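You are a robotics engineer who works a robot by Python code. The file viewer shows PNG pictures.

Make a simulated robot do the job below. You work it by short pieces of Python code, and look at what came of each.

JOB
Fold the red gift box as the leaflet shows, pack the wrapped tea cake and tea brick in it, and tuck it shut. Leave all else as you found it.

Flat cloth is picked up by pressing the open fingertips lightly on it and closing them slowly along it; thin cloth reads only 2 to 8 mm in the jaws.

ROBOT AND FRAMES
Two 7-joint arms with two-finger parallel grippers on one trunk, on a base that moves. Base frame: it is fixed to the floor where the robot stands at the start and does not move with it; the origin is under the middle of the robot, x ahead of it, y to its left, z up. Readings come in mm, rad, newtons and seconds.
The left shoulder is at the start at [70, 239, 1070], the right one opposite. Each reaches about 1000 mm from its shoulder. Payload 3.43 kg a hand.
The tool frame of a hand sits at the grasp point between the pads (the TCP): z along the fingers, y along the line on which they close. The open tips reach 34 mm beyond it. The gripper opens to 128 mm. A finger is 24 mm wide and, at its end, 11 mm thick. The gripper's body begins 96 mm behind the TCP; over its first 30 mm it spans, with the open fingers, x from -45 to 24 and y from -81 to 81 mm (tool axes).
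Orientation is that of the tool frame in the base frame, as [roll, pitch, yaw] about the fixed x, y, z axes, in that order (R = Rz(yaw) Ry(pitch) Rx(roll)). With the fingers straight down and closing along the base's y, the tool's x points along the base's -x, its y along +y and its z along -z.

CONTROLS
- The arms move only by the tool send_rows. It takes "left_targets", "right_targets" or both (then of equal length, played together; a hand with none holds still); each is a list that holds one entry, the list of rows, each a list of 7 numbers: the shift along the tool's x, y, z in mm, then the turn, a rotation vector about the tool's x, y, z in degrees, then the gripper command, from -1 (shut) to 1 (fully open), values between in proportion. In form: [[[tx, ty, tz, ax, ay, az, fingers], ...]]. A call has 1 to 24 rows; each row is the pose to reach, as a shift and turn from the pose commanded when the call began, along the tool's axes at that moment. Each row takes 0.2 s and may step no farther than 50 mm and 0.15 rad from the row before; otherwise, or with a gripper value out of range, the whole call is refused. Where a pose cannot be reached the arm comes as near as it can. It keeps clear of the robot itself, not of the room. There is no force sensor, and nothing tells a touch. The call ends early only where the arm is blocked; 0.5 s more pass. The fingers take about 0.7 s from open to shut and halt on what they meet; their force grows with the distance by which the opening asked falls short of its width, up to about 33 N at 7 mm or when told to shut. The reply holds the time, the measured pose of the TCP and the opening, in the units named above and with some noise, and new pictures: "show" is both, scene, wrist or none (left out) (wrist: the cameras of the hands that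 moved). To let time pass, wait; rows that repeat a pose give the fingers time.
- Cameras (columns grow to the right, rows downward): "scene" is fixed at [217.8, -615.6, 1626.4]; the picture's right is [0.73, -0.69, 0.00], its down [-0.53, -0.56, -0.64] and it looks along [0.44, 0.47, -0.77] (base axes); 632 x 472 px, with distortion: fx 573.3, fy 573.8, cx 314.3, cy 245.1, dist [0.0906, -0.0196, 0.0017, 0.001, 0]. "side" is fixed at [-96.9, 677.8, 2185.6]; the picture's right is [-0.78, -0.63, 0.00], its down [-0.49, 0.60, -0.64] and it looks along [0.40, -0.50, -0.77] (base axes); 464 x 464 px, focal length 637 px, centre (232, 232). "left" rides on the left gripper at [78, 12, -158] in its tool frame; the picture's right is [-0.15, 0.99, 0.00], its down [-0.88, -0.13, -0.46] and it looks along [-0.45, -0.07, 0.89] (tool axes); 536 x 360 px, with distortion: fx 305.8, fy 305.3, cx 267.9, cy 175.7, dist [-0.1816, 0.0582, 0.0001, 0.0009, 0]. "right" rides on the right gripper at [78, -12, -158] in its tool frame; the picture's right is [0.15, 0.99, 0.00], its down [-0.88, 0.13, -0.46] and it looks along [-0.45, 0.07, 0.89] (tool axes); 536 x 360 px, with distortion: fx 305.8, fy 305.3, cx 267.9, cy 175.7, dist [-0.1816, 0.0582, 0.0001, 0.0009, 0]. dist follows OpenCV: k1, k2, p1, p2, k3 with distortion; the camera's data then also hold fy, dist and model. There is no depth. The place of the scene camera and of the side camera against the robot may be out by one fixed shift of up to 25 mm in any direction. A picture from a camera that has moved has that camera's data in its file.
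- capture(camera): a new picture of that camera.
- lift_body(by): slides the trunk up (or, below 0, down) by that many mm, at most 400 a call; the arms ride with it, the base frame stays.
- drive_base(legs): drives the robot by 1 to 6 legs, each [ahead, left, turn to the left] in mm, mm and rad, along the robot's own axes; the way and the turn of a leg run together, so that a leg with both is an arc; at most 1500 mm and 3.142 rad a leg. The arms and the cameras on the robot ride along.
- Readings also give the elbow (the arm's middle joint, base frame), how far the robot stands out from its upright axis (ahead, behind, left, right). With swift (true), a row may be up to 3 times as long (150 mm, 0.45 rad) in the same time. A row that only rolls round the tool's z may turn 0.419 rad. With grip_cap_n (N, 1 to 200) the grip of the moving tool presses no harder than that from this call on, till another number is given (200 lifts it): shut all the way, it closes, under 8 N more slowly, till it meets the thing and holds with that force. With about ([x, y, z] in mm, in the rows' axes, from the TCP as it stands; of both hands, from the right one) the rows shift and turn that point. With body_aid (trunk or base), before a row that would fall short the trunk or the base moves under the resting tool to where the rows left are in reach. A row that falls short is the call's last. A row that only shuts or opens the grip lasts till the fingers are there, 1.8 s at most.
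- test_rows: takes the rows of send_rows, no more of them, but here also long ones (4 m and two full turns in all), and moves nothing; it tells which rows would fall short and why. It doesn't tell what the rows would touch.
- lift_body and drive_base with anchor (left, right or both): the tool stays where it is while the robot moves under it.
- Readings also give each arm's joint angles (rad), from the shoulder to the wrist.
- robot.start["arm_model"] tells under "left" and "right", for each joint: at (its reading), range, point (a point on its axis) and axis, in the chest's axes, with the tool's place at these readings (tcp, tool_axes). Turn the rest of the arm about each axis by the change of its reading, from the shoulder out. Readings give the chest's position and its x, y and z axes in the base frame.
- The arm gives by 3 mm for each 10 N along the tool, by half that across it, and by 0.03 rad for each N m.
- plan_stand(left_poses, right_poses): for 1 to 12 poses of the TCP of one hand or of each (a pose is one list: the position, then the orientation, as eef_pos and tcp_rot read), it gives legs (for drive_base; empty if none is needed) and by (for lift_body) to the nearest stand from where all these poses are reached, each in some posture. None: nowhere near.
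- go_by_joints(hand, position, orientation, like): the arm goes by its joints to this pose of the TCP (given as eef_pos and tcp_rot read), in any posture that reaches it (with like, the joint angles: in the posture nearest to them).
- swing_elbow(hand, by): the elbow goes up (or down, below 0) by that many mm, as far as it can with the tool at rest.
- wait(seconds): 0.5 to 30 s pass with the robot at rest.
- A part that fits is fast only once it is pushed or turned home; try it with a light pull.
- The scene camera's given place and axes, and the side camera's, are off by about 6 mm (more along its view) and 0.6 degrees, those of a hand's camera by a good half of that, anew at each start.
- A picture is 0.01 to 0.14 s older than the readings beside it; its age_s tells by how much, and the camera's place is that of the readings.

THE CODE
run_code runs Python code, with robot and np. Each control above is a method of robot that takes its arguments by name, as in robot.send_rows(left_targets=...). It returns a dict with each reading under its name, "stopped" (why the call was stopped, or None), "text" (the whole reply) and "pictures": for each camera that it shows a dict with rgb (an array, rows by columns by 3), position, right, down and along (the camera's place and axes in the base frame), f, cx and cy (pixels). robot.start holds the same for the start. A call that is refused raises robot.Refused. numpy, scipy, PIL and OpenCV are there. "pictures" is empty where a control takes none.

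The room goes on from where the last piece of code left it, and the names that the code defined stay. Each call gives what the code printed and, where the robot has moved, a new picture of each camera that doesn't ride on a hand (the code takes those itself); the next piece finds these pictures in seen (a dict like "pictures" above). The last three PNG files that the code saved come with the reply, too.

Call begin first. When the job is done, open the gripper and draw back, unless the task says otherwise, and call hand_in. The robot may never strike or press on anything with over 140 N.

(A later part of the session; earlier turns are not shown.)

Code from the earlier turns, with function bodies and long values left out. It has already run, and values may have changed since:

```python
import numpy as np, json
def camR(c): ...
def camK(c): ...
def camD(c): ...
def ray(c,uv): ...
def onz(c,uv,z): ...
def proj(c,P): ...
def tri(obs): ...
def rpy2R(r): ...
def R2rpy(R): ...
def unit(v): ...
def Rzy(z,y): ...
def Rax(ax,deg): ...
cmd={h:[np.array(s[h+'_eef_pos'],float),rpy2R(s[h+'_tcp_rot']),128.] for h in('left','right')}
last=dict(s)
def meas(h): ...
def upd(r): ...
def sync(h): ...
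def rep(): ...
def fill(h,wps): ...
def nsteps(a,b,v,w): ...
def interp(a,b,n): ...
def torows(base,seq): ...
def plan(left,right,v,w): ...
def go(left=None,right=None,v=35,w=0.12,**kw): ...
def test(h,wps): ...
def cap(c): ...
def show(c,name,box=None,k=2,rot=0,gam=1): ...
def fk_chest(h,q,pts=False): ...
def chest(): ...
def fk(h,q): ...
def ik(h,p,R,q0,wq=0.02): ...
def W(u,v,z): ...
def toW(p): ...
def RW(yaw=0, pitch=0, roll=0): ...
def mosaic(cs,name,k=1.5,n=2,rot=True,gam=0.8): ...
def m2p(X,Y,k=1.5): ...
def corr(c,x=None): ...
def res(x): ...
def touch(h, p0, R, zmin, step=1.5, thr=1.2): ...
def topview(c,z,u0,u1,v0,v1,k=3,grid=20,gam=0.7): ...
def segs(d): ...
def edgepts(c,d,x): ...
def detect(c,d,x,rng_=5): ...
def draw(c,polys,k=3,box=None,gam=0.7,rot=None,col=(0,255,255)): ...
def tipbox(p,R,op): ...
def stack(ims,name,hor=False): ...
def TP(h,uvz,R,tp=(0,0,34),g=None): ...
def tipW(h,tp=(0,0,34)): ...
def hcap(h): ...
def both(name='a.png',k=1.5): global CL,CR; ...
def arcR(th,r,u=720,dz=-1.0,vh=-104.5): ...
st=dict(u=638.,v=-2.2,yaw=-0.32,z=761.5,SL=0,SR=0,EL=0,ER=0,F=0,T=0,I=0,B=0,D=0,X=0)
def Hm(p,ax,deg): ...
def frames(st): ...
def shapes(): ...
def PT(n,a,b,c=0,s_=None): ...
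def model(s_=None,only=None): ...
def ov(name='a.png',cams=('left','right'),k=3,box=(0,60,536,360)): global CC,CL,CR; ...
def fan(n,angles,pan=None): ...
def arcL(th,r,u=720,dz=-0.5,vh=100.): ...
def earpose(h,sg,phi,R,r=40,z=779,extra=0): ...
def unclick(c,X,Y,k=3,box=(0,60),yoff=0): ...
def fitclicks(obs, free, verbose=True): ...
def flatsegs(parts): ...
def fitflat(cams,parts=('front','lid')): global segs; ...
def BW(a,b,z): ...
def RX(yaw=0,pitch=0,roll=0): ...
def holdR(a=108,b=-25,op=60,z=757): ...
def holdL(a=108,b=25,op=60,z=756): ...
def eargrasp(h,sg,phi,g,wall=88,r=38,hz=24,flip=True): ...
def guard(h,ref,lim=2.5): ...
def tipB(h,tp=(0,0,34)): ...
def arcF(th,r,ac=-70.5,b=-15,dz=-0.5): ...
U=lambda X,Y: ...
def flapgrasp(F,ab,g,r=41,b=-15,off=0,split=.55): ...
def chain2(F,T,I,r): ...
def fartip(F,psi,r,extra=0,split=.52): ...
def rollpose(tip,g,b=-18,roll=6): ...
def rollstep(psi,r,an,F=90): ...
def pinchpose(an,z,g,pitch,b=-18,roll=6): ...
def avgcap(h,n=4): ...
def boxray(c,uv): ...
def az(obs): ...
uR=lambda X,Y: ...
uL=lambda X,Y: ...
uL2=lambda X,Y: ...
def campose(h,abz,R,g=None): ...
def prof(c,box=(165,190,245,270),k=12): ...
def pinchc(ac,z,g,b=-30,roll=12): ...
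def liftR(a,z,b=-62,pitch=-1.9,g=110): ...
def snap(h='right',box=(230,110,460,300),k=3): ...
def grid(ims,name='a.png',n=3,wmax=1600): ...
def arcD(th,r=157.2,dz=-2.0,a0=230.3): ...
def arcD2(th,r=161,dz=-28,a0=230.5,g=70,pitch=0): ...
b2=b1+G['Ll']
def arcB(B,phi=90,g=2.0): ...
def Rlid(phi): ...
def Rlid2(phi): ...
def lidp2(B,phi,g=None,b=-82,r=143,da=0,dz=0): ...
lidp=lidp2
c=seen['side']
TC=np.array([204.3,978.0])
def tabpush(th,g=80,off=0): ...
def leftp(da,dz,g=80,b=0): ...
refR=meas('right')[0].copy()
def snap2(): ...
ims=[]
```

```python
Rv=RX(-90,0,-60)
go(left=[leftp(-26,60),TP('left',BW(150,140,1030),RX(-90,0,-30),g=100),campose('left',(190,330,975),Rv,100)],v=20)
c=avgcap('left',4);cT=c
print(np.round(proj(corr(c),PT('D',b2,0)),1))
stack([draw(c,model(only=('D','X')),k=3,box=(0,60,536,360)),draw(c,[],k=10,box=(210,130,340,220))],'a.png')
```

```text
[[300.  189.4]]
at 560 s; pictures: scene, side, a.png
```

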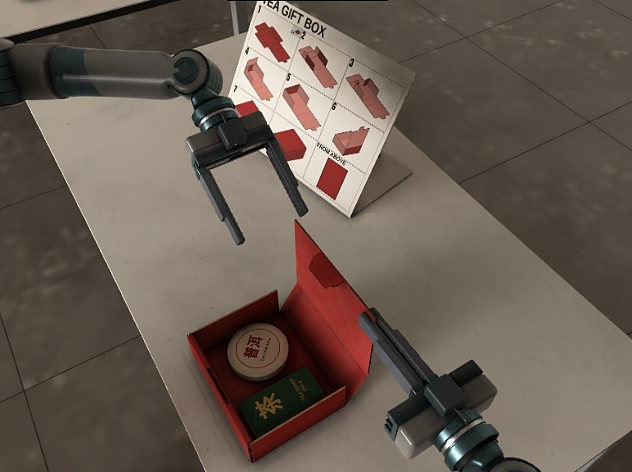

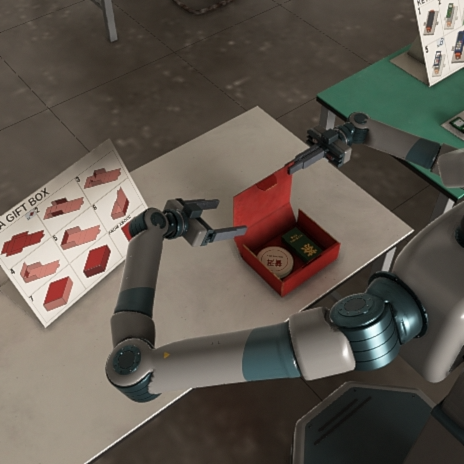

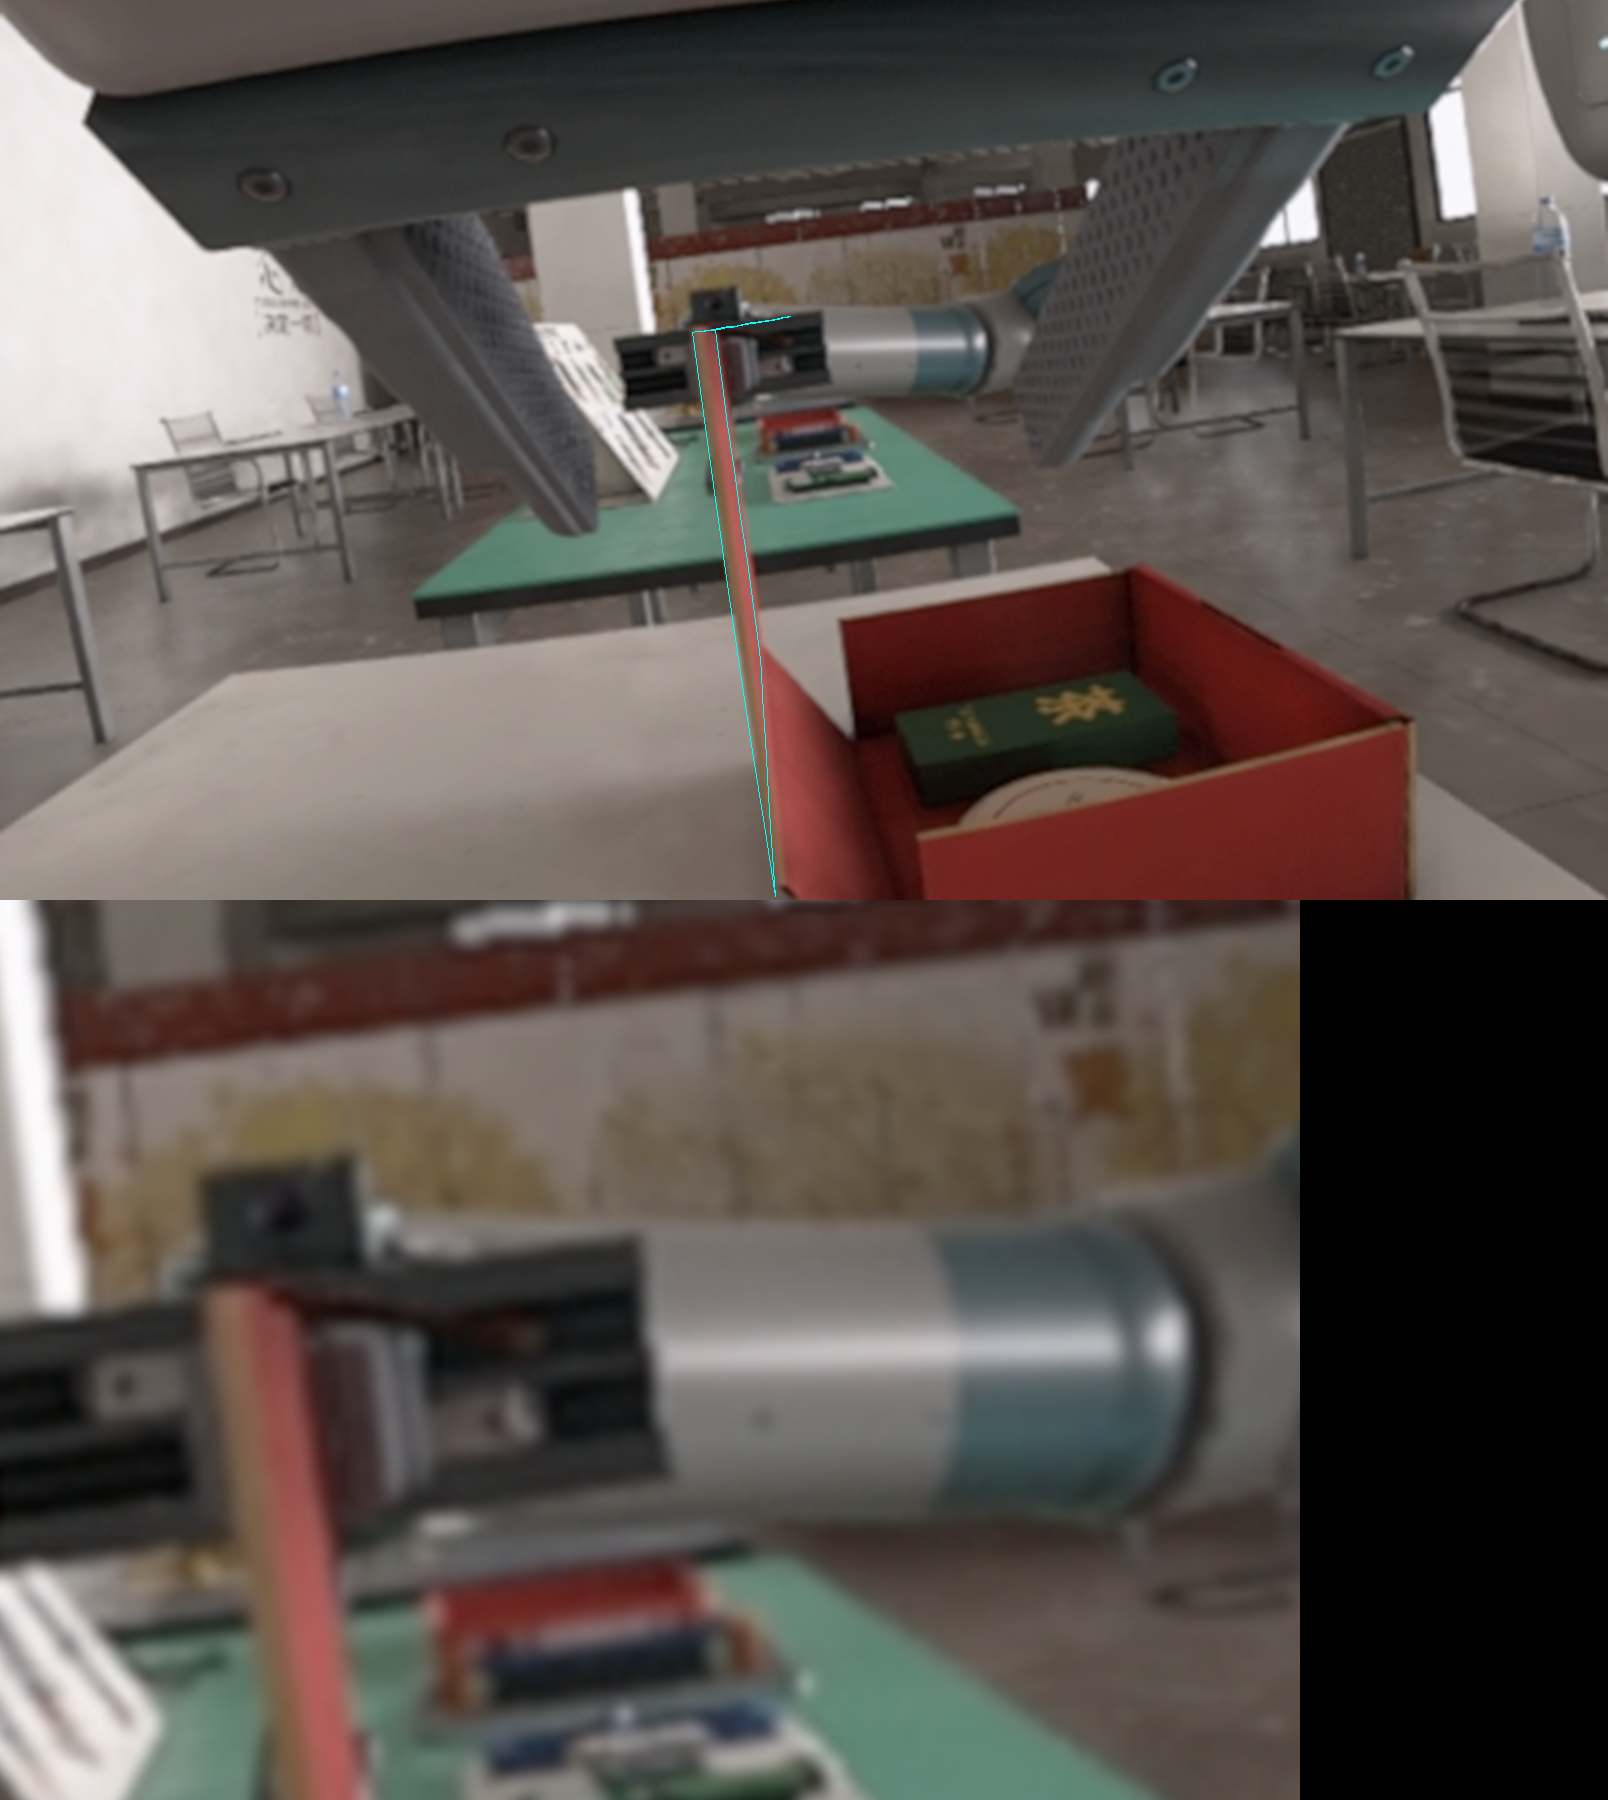

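```python
st['X']=107;TC=np.array([204.0,978.7])
Rh=RX(-90,0,-90)
def under(da,dz,b=-5,g=80): return TP('left',BW(TC[0]+da,b,TC[1]+dz),Rh,(-12,g/2+11,34),g)
w=[under(-19,-24,b=130),under(-19,-24)]
r=test('left',w)
if 'every row' in r['text']:
    go(left=w[:1],v=15,w=0.08);go(left=w[1:],v=18)
    ims=[];snap2()
    go(left=[under(-18,-10),under(-17.6,0),under(-17.6,4.1)],v=3);guard('right',refR,3);print(tipB('left',(-12,51,34)))
    st['X']=72;snap2()
    go(left=[under(-18,-20)],v=5);st['X']=90;snap2()
    grid([ims[0],ims[2],ims[4],ims[1],ims[3],ims[5]],'b.png')
    go(left=[under(-19,-22,b=135)],v=20)
    go(left=[campose('left',(190,330,1005),Rv,100)],v=15,w=0.08)
    c=avgcap('left',4)
    x,y=535-proj(corr(c),PT('D',b2,0))[0][0],359-proj(corr(c),PT('D',b2,0))[0][1]
    bx=(int(x)-25,int(y)-30,int(x)+55,int(y)+30)
    stack([draw(c,model(only=('D','X')),k=10,box=bx),draw(c,[],k=10,box=bx)],'a.png',True)
```

```text
every row is in reach
[186.81  -3.85 981.77]
at 573 s; pictures: scene, side, b.png, a.png
```

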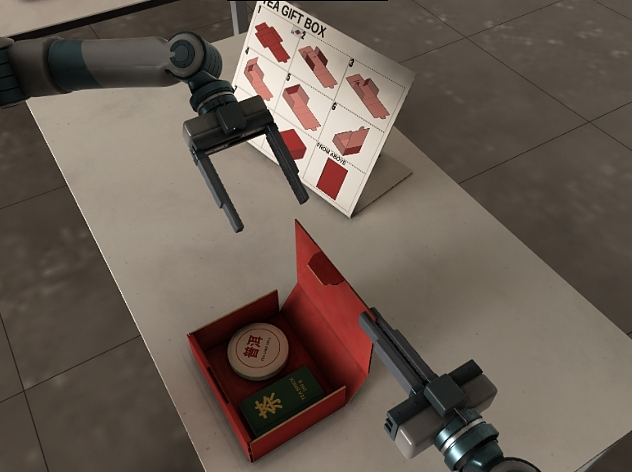

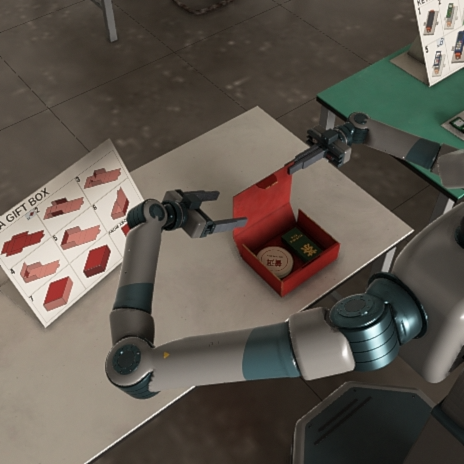

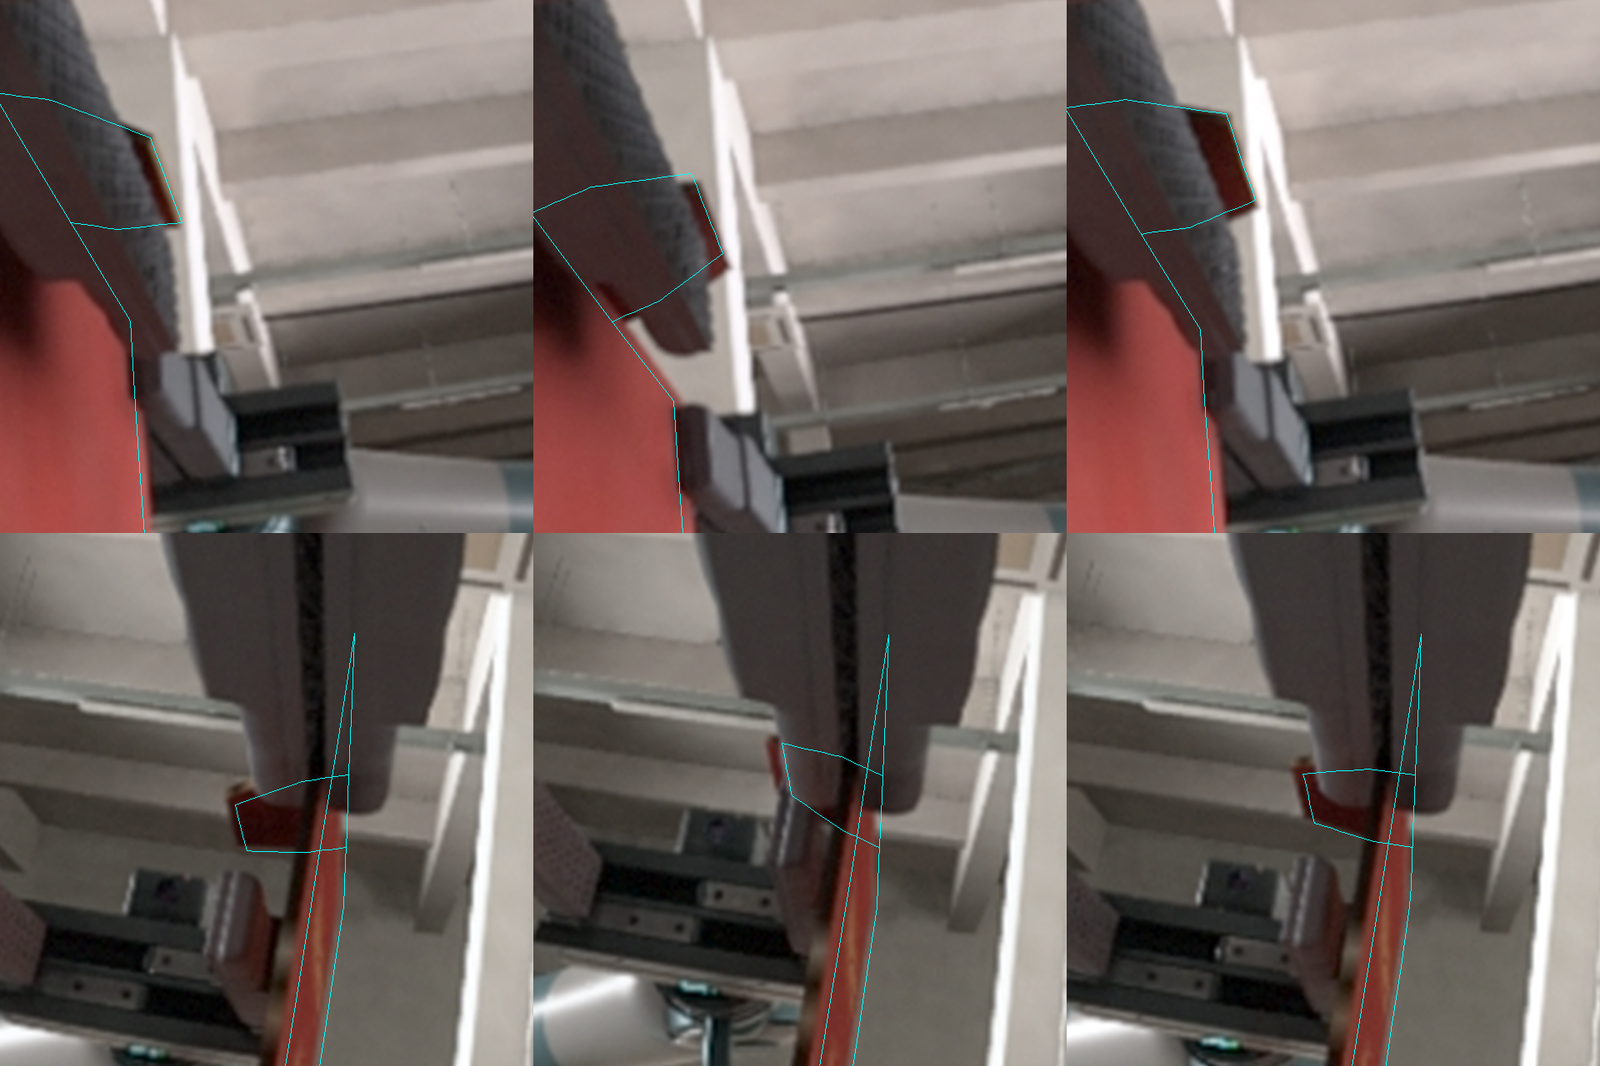

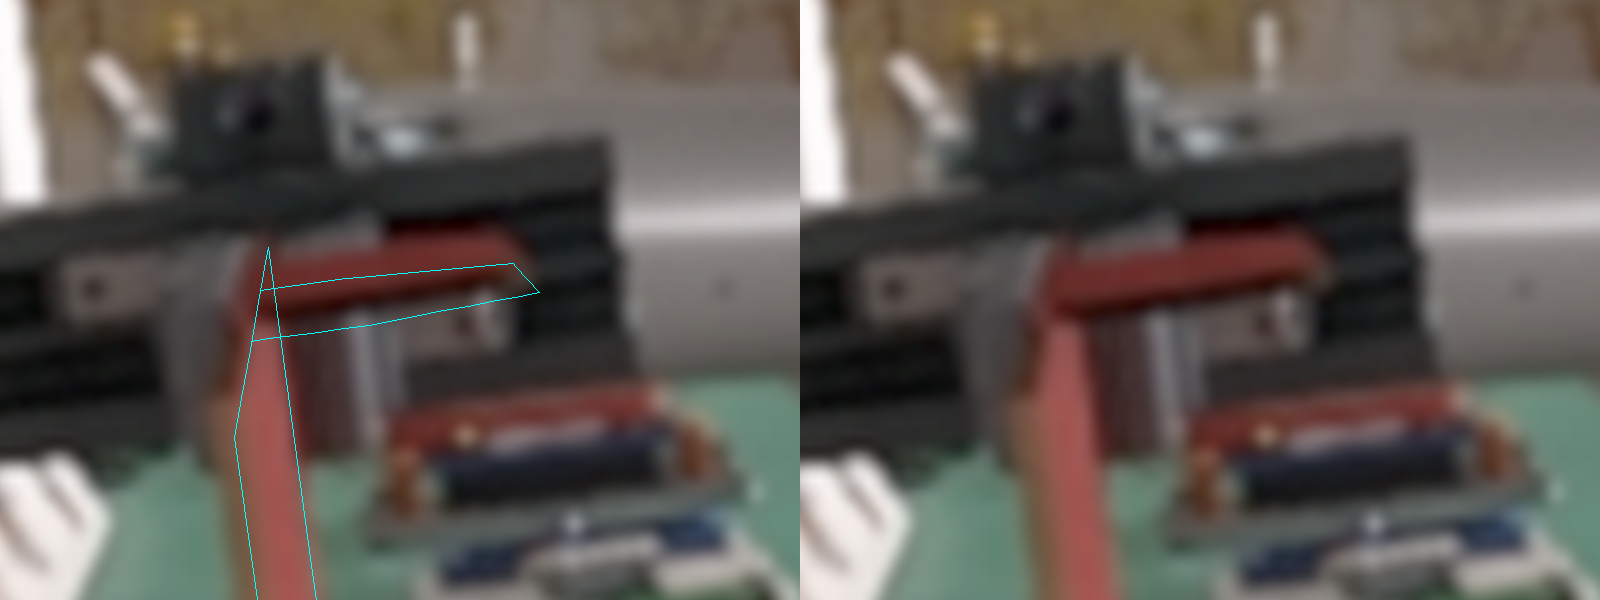

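```python
st['X']=91.5
for px in ((1018,518),(416,598)):
    print([np.round(onz(corr(cT),unclick(cT,*px),z)) for z in (740,760,800)])
print([np.round(onz(seen['side'],(317,97),z)) for z in (740,760,800)])
print(last['right_elbow'] if 'right_elbow' in last else last.keys())
p0=meas('right')[0].copy()
r=upd(robot.swing_elbow(hand='right',by=110));print(r['stopped'],meas('right')[0]-p0);rep()
go(left=[campose('left',(90,400,900),Rv,120)],v=20)
ov('a.png',cams=('left',))
```

```text
[array([ 190., -797.,  740.]), array([ 228., -725.,  760.]), array([ 304., -582.,  800.])]
[array([ 816., -944.,  740.]), array([ 801., -859.,  760.]), array([ 771., -691.,  800.])]
[array([ 823., -935.,  740.]), array([ 810., -913.,  760.]), array([ 785., -868.,  800.])]
[172.7, -689.1, 943.0]
None [0.  0.4 0.1]
left p [ 588.  -120.3  994.2] err [-0.14  1.27  0.65] rot err deg [-0.29 -0.04 -0.13] open 100.0 q [1.033, 0.902, -1.012, 1.773, 2.089, -1.049, -0.979] elb [411.0, 336.0, 1063.0]
right p [ 556.  -393.4  961.9] err [-0.6  -0.31  2.06] rot err deg [ 0.33 -0.01  0.04] open 1.6 q [0.942, 0.819, -1.203, 1.503, 2.84, -0.948, -1.745] elb [189.2, -730.2, 1023.1]
at 577 s; pictures: scene, side, a.png
```

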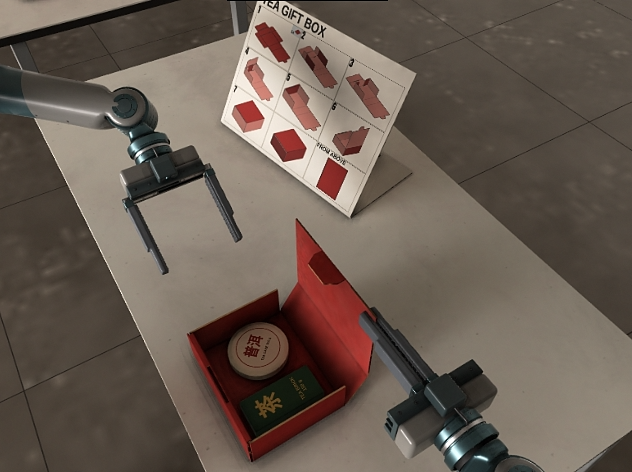

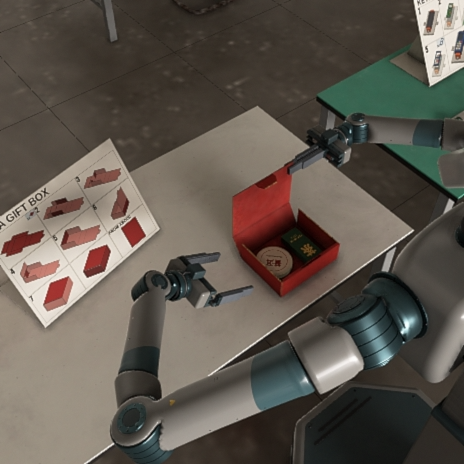

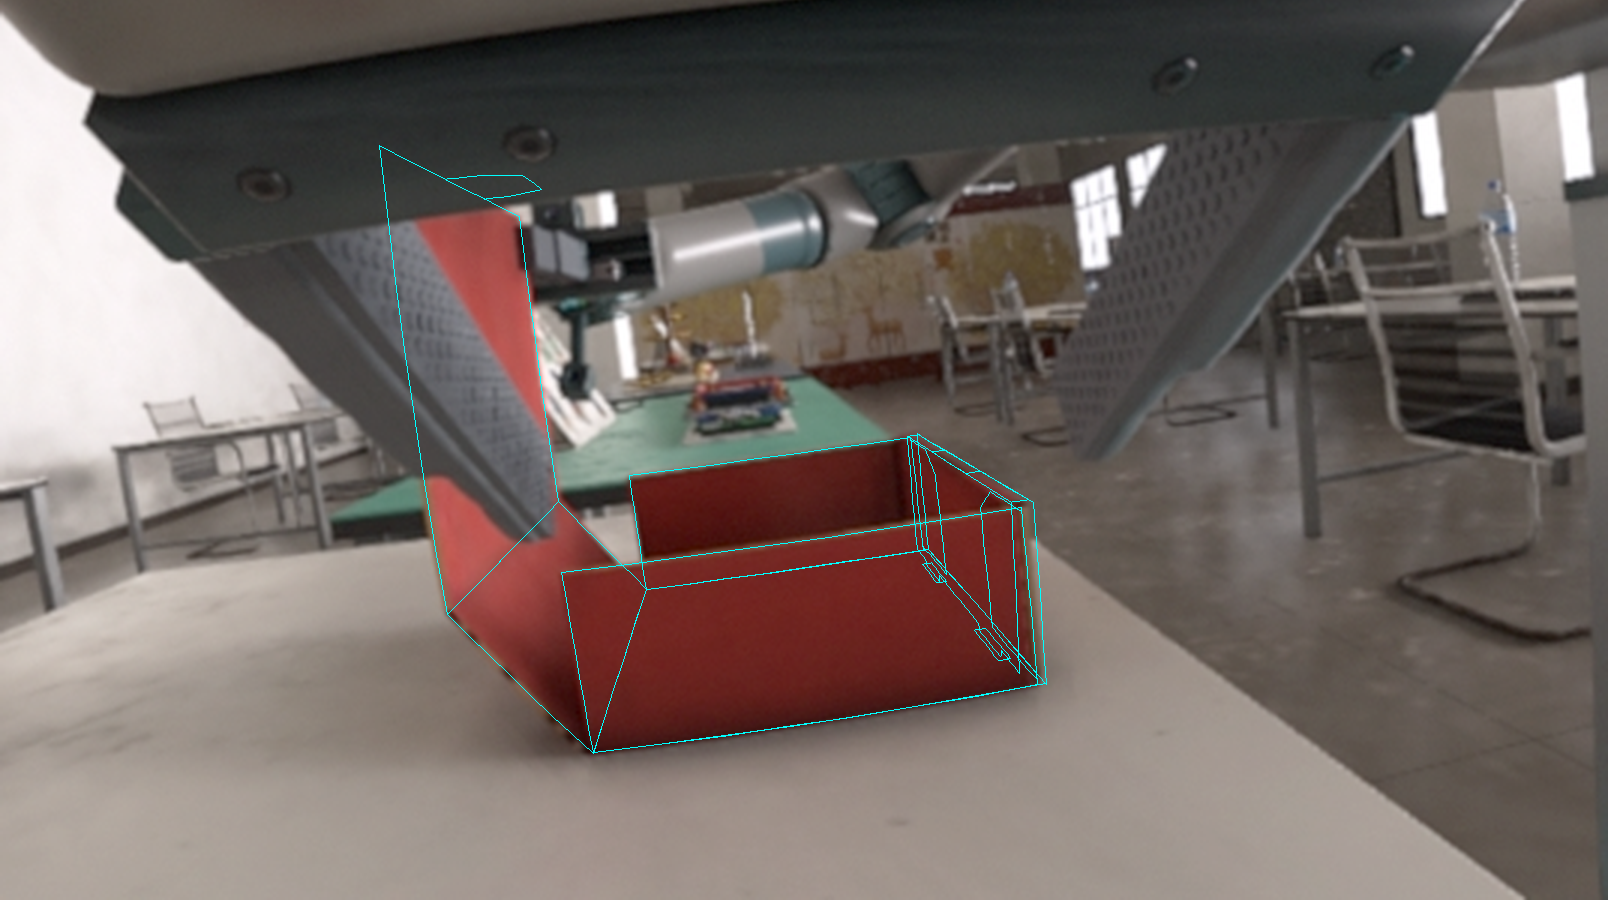

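```python
def LP(B,phi,g=None,da=-0.7,dz=0): return lidp(B,phi,g=g,b=-84,da=da,dz=dz)
def seg(B0,p0,B1,p1,n,**k): return [LP(B0+(B1-B0)*t,p0+(p1-p0)*t,**k) for t in np.linspace(0,1,n+1)[1:]]
test('right',[LP(22,100),LP(22,145),LP(60,150),LP(90,160),LP(90,174)])
ims=[]
def snapL(box=(90,80,400,330),k=2.5): ims.append(draw(hcap('left'),model(),k=3,box=box))
for s_ in ((53.6,90,22,95,8),(22,95,22,125,8),(22,125,22,138,4)):
    go(right=seg(*s_),v=12,w=0.08);st['B']=s_[2];st['D']=s_[3]-s_[2]
    print(s_,meas('right')[0]-cmd['right'][0],meas('right')[2],last['right_elbow']);snapL()
grid(ims,'a.png',n=2)
```

```text
every row is in reach
(53.6, 90, 22, 95, 8) [ 1.24 -0.95  1.32] 1.6 [188.1, -698.8, 970.7]
(22, 95, 22, 125, 8) [0.89 0.45 1.94] 1.6 [120.1, -698.6, 924.8]
(22, 125, 22, 138, 4) [-0.09 -0.27  0.49] 1.7 [96.2, -692.3, 904.9]
at 582 s; pictures: scene, side, a.png
```

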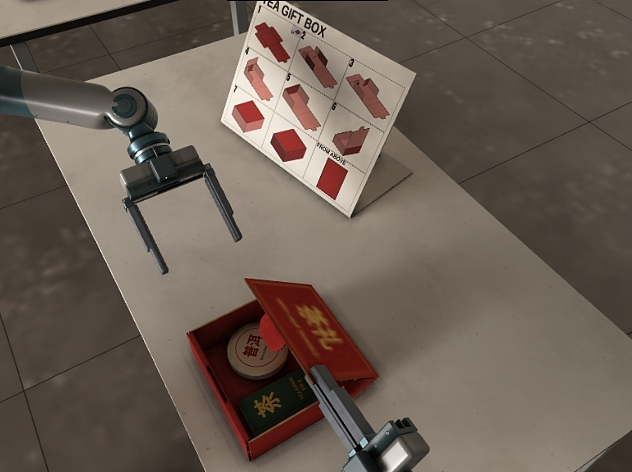

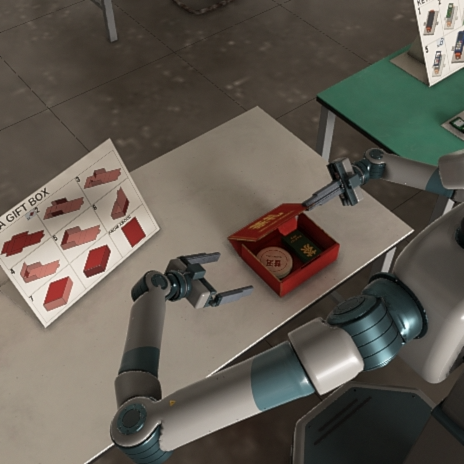

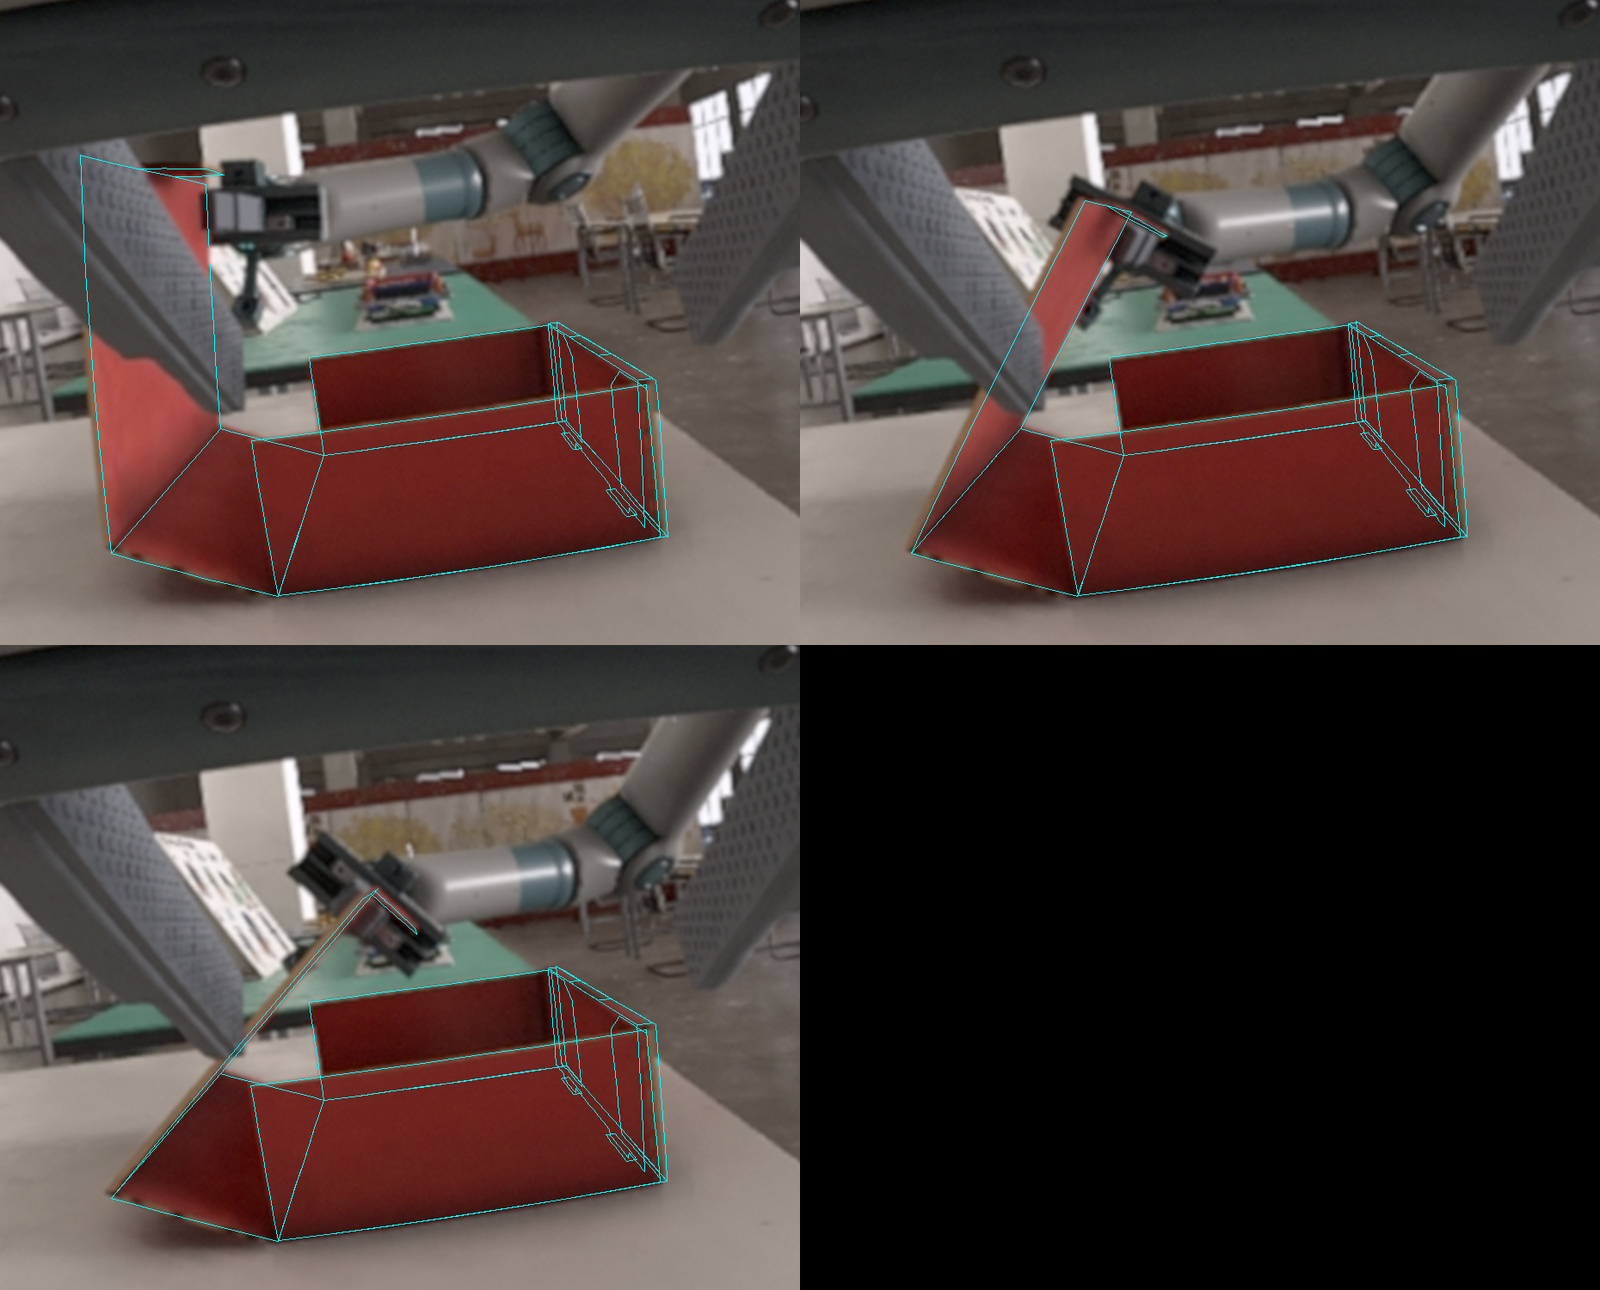

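```python
ims=[]
for s_ in ((22,138,22,145,3),(22,145,60,148,10),(60,148,78,155,6),(78,155,88,160,5)):
    go(right=seg(*s_),v=8,w=0.06);st['B']=s_[2];st['D']=s_[3]-s_[2]
    if s_[3]==145: upd(robot.wait(seconds=1.5))
    print(s_,meas('right')[0]-cmd['right'][0],meas('right')[2],last['right_elbow']);snapL()
grid(ims,'a.png',n=2)
```

```text
(22, 138, 22, 145, 3) [-1.06  1.28  0.76] 1.7 [87.7, -688.6, 897.0]
(22, 145, 60, 148, 10) [-0.56 -0.56 -0.9 ] 1.6 [58.4, -704.0, 909.3]
(60, 148, 78, 155, 6) [-0.2   0.98 -0.6 ] 1.6 [30.9, -694.9, 893.0]
(78, 155, 88, 160, 5) [-0.28 -0.11 -0.07] 1.6 [16.1, -689.2, 885.3]
at 590 s; pictures: scene, side, a.png
```

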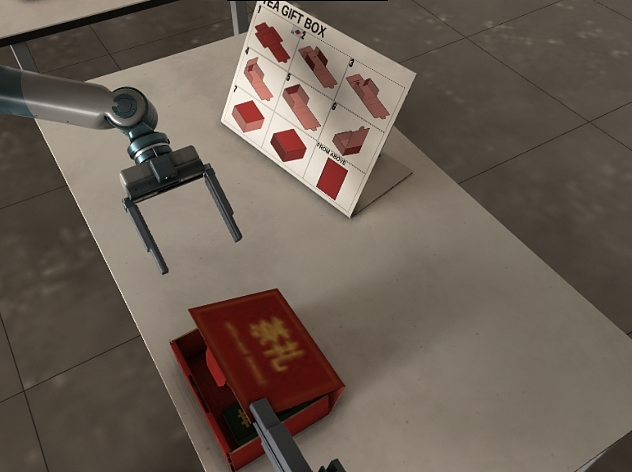

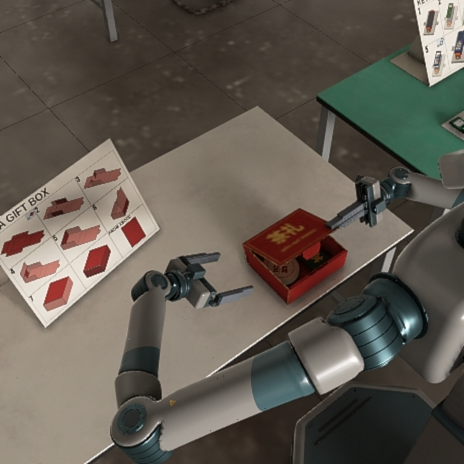

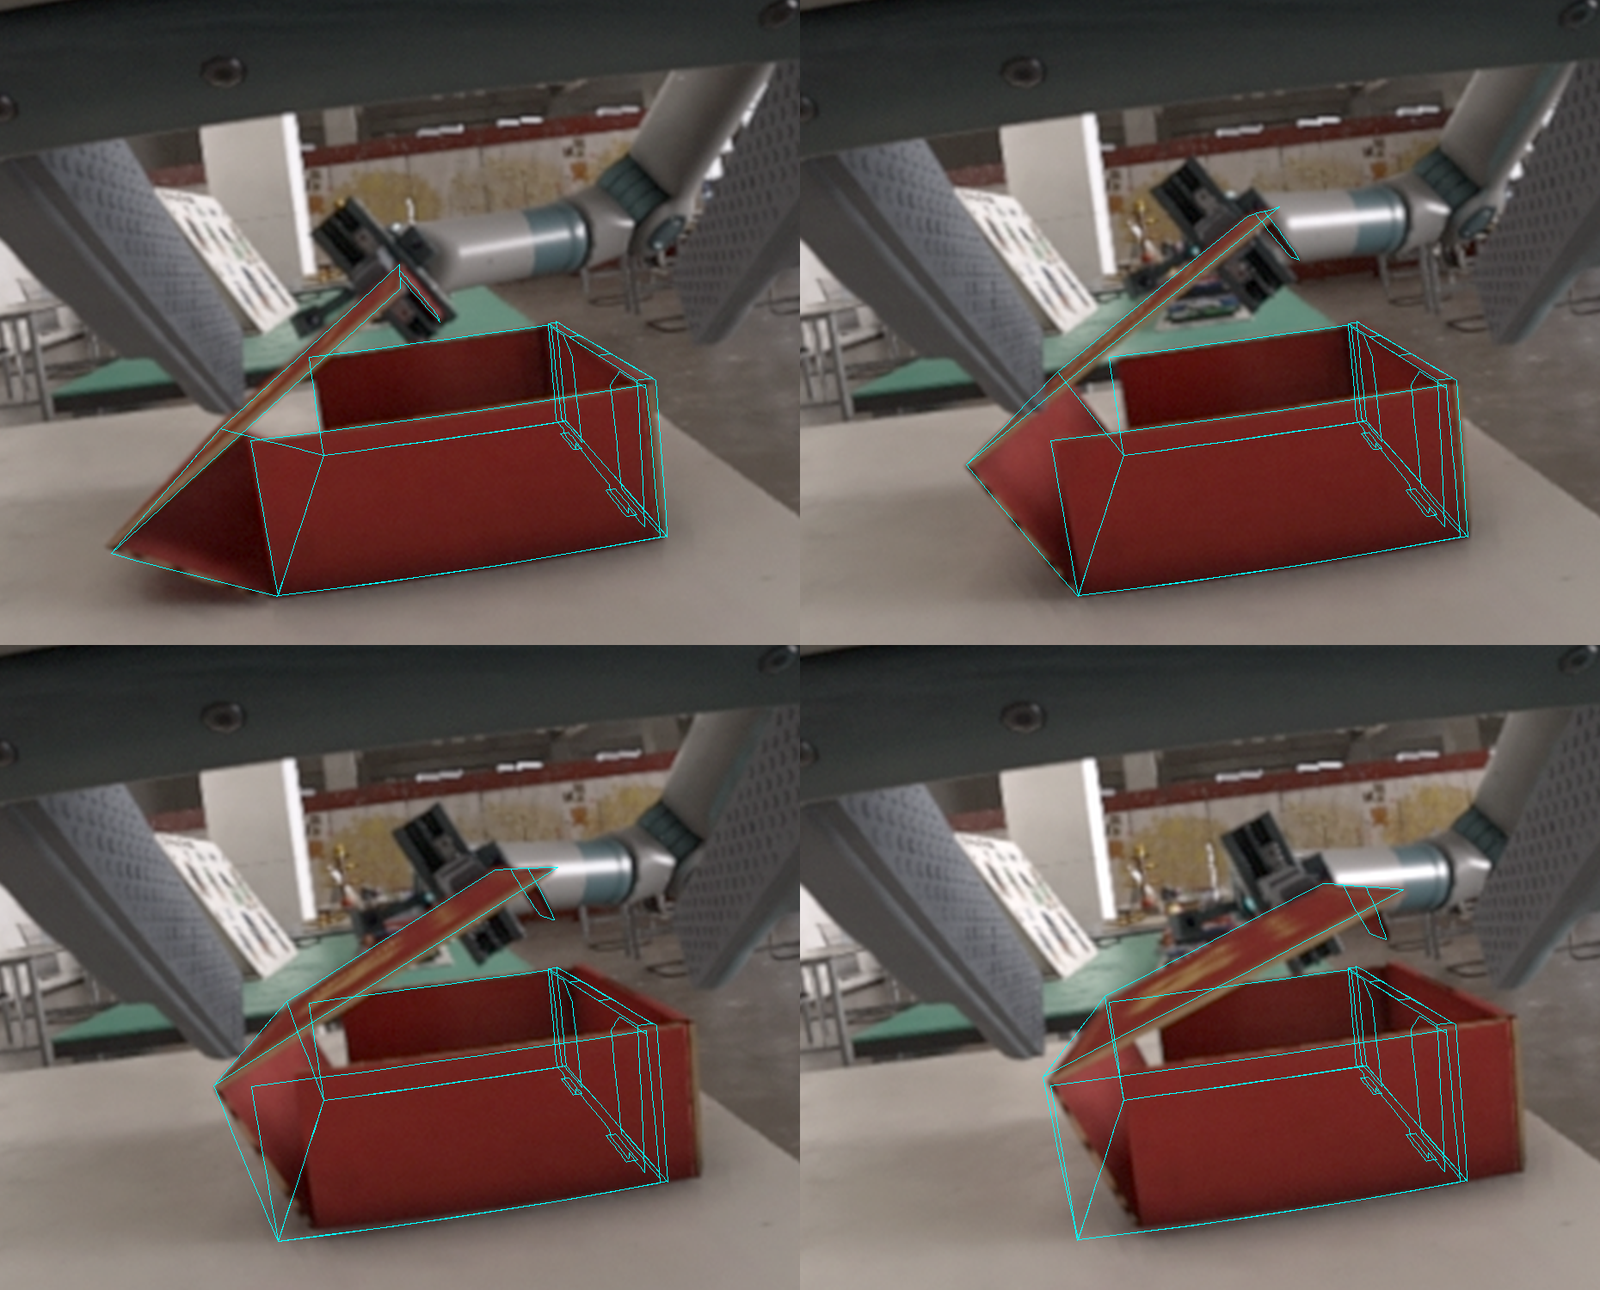

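```python
Rs=Rax([0,0,1],6)@RX(-270,0,-65)
def stop(a,b=25,z=802,g=0): return TP('left',BW(a,b,z),Rs,(0,-16,9),g)
w=[TP('left',BW(40,230,900),RX(-135,0,-62),g=0),TP('left',BW(10,230,900),RX(-180,0,-62)),TP('left',BW(-20,230,900),RX(-225,0,-62)),stop(-50,200,880),stop(-50,130,830),stop(-45,25,802),stop(0)]
r=test('left',w)
if 'every row' in r['text']:
    go(left=w[:4],v=25,w=0.12);rep()
    go(left=w[4:5],v=20);rep()
    ov('a.png',cams=('left',),box=(0,0,536,360))
```

```text
left hand would fall short: row 3, 4, 5, 6, 7 (row 3: joint 6, 7 at its end (1 is at the shoulder); short by 8.0 mm and 0.227 rad; another posture of the arm reaches the last pose; with body_aid the robot looks for a place from which the rows are in reach)
at 590 s; pictures: scene, side
```

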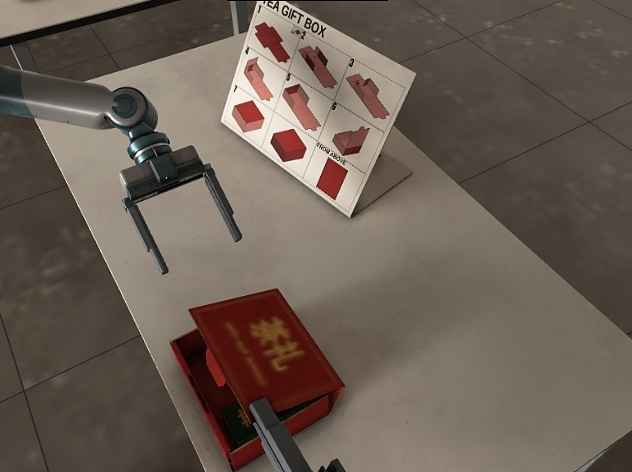

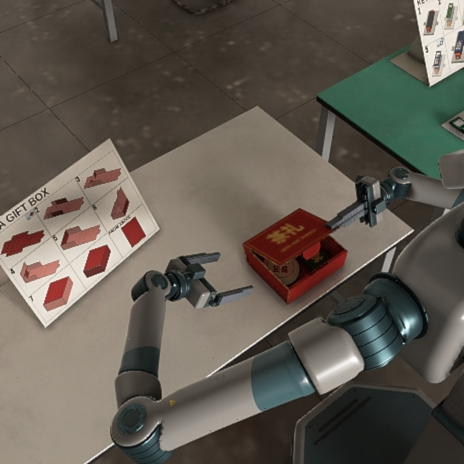

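```python
w=[TP('left',BW(60,230,900),RX(-45,0,-62),g=0),TP('left',BW(40,230,900),RX(0,0,-62)),TP('left',BW(0,230,900),RX(45,0,-62)),stop(-50,200,880),stop(-50,130,830),stop(-45,25,802),stop(0)]
r=test('left',w)
rep()
```

```text
left hand would fall short: row 4, 5, 6, 7 (row 4: joint 7 at its end (1 is at the shoulder); short by 17.0 mm and 1.012 rad; another posture of the arm reaches the last pose; with body_aid the robot looks for a place from which the rows are in reach)
left p [503.9 -31.6 887.5] err [-0.89  0.79 -1.05] rot err deg [ 0.08  0.06 -0.03] open 120.1 q [0.71, 1.133, -0.988, 1.923, 2.155, -0.923, -1.258] elb [314.5, 414.0, 1051.9]
right p [ 386.6 -357.3  879.3] err [-0.28 -0.11 -0.07] rot err deg [0.1  0.27 0.01] open 1.6 q [0.168, 0.771, -0.503, 1.895, 2.292, -0.99, -2.73] elb [16.1, -689.2, 885.3]
at 590 s; pictures: scene, side
```

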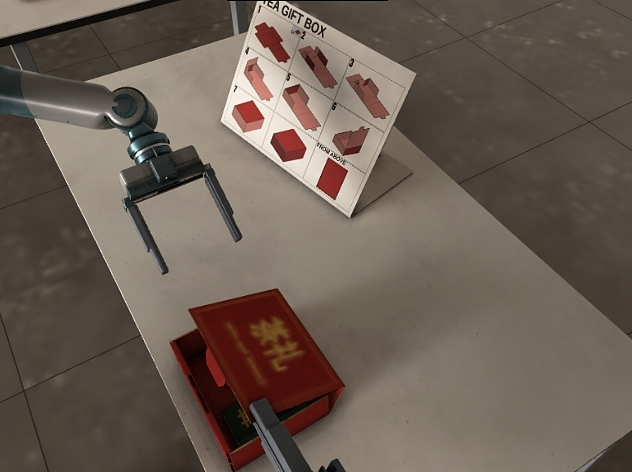

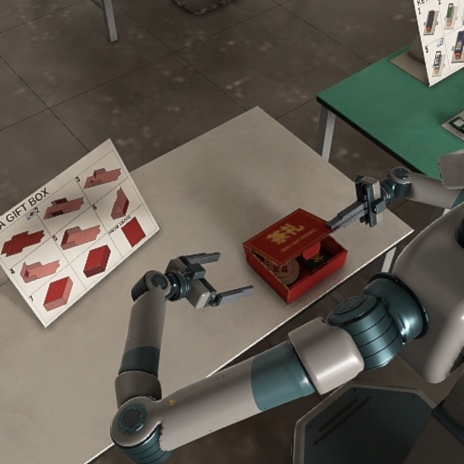

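```python
go(left=w[:2],v=25,w=0.12);rep()
r=test('left',w[2:])
if 'every row' in r['text']:
    go(left=w[2:4],v=25,w=0.12);rep()
    go(left=w[4:5],v=20);rep()
    ov('a.png',cams=('left',),box=(0,0,536,360))
```

```text
left p [474.9  11.5 917. ] err [-0.14  0.95 -0.26] rot err deg [-0.07 -0.22  0.11] open 0.0 q [0.822, 1.312, -1.176, 2.002, 2.381, -0.853, 0.12] elb [287.6, 450.2, 1114.1]
right p [ 386.5 -357.3  879.4] err [-0.38 -0.11  0.03] rot err deg [0.08 0.16 0.01] open 1.6 q [0.166, 0.768, -0.503, 1.887, 2.292, -0.995, -2.738] elb [12.0, -688.0, 890.6]
every row is in reach
left p [359.1 -20.1 886.4] err [-0.39 -0.33  1.3 ] rot err deg [-0.33 -0.08  0.04] open 0.0 q [0.749, 1.412, -1.435, 2.316, 2.372, -0.414, 1.573] elb [252.0, 469.1, 1127.0]
right p [ 386.4 -357.3  879.4] err [-0.48 -0.11  0.03] rot err deg [0.08 0.16 0.01] open 1.6 q [0.168, 0.766, -0.504, 1.887, 2.292, -0.997, -2.738] elb [12.0, -688.0, 890.6]
left p [345.7 -87.7 833.4] err [ 0.69  0.56 -1.7 ] rot err deg [-0.33 -0.12 -0.2 ] open 0.0 q [0.883, 1.204, -1.709, 2.299, 2.066, -0.195, 1.815] elb [312.9, 429.4, 1079.9]
right p [ 386.5 -357.3  878.9] err [-0.38 -0.11 -0.47] rot err deg [ 0.19  0.19 -0.09] open 1.6 q [0.166, 0.768, -0.503, 1.89, 2.292, -0.993, -2.737] elb [10.7, -689.7, 890.4]
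at 598 s; pictures: scene, side, a.png
```

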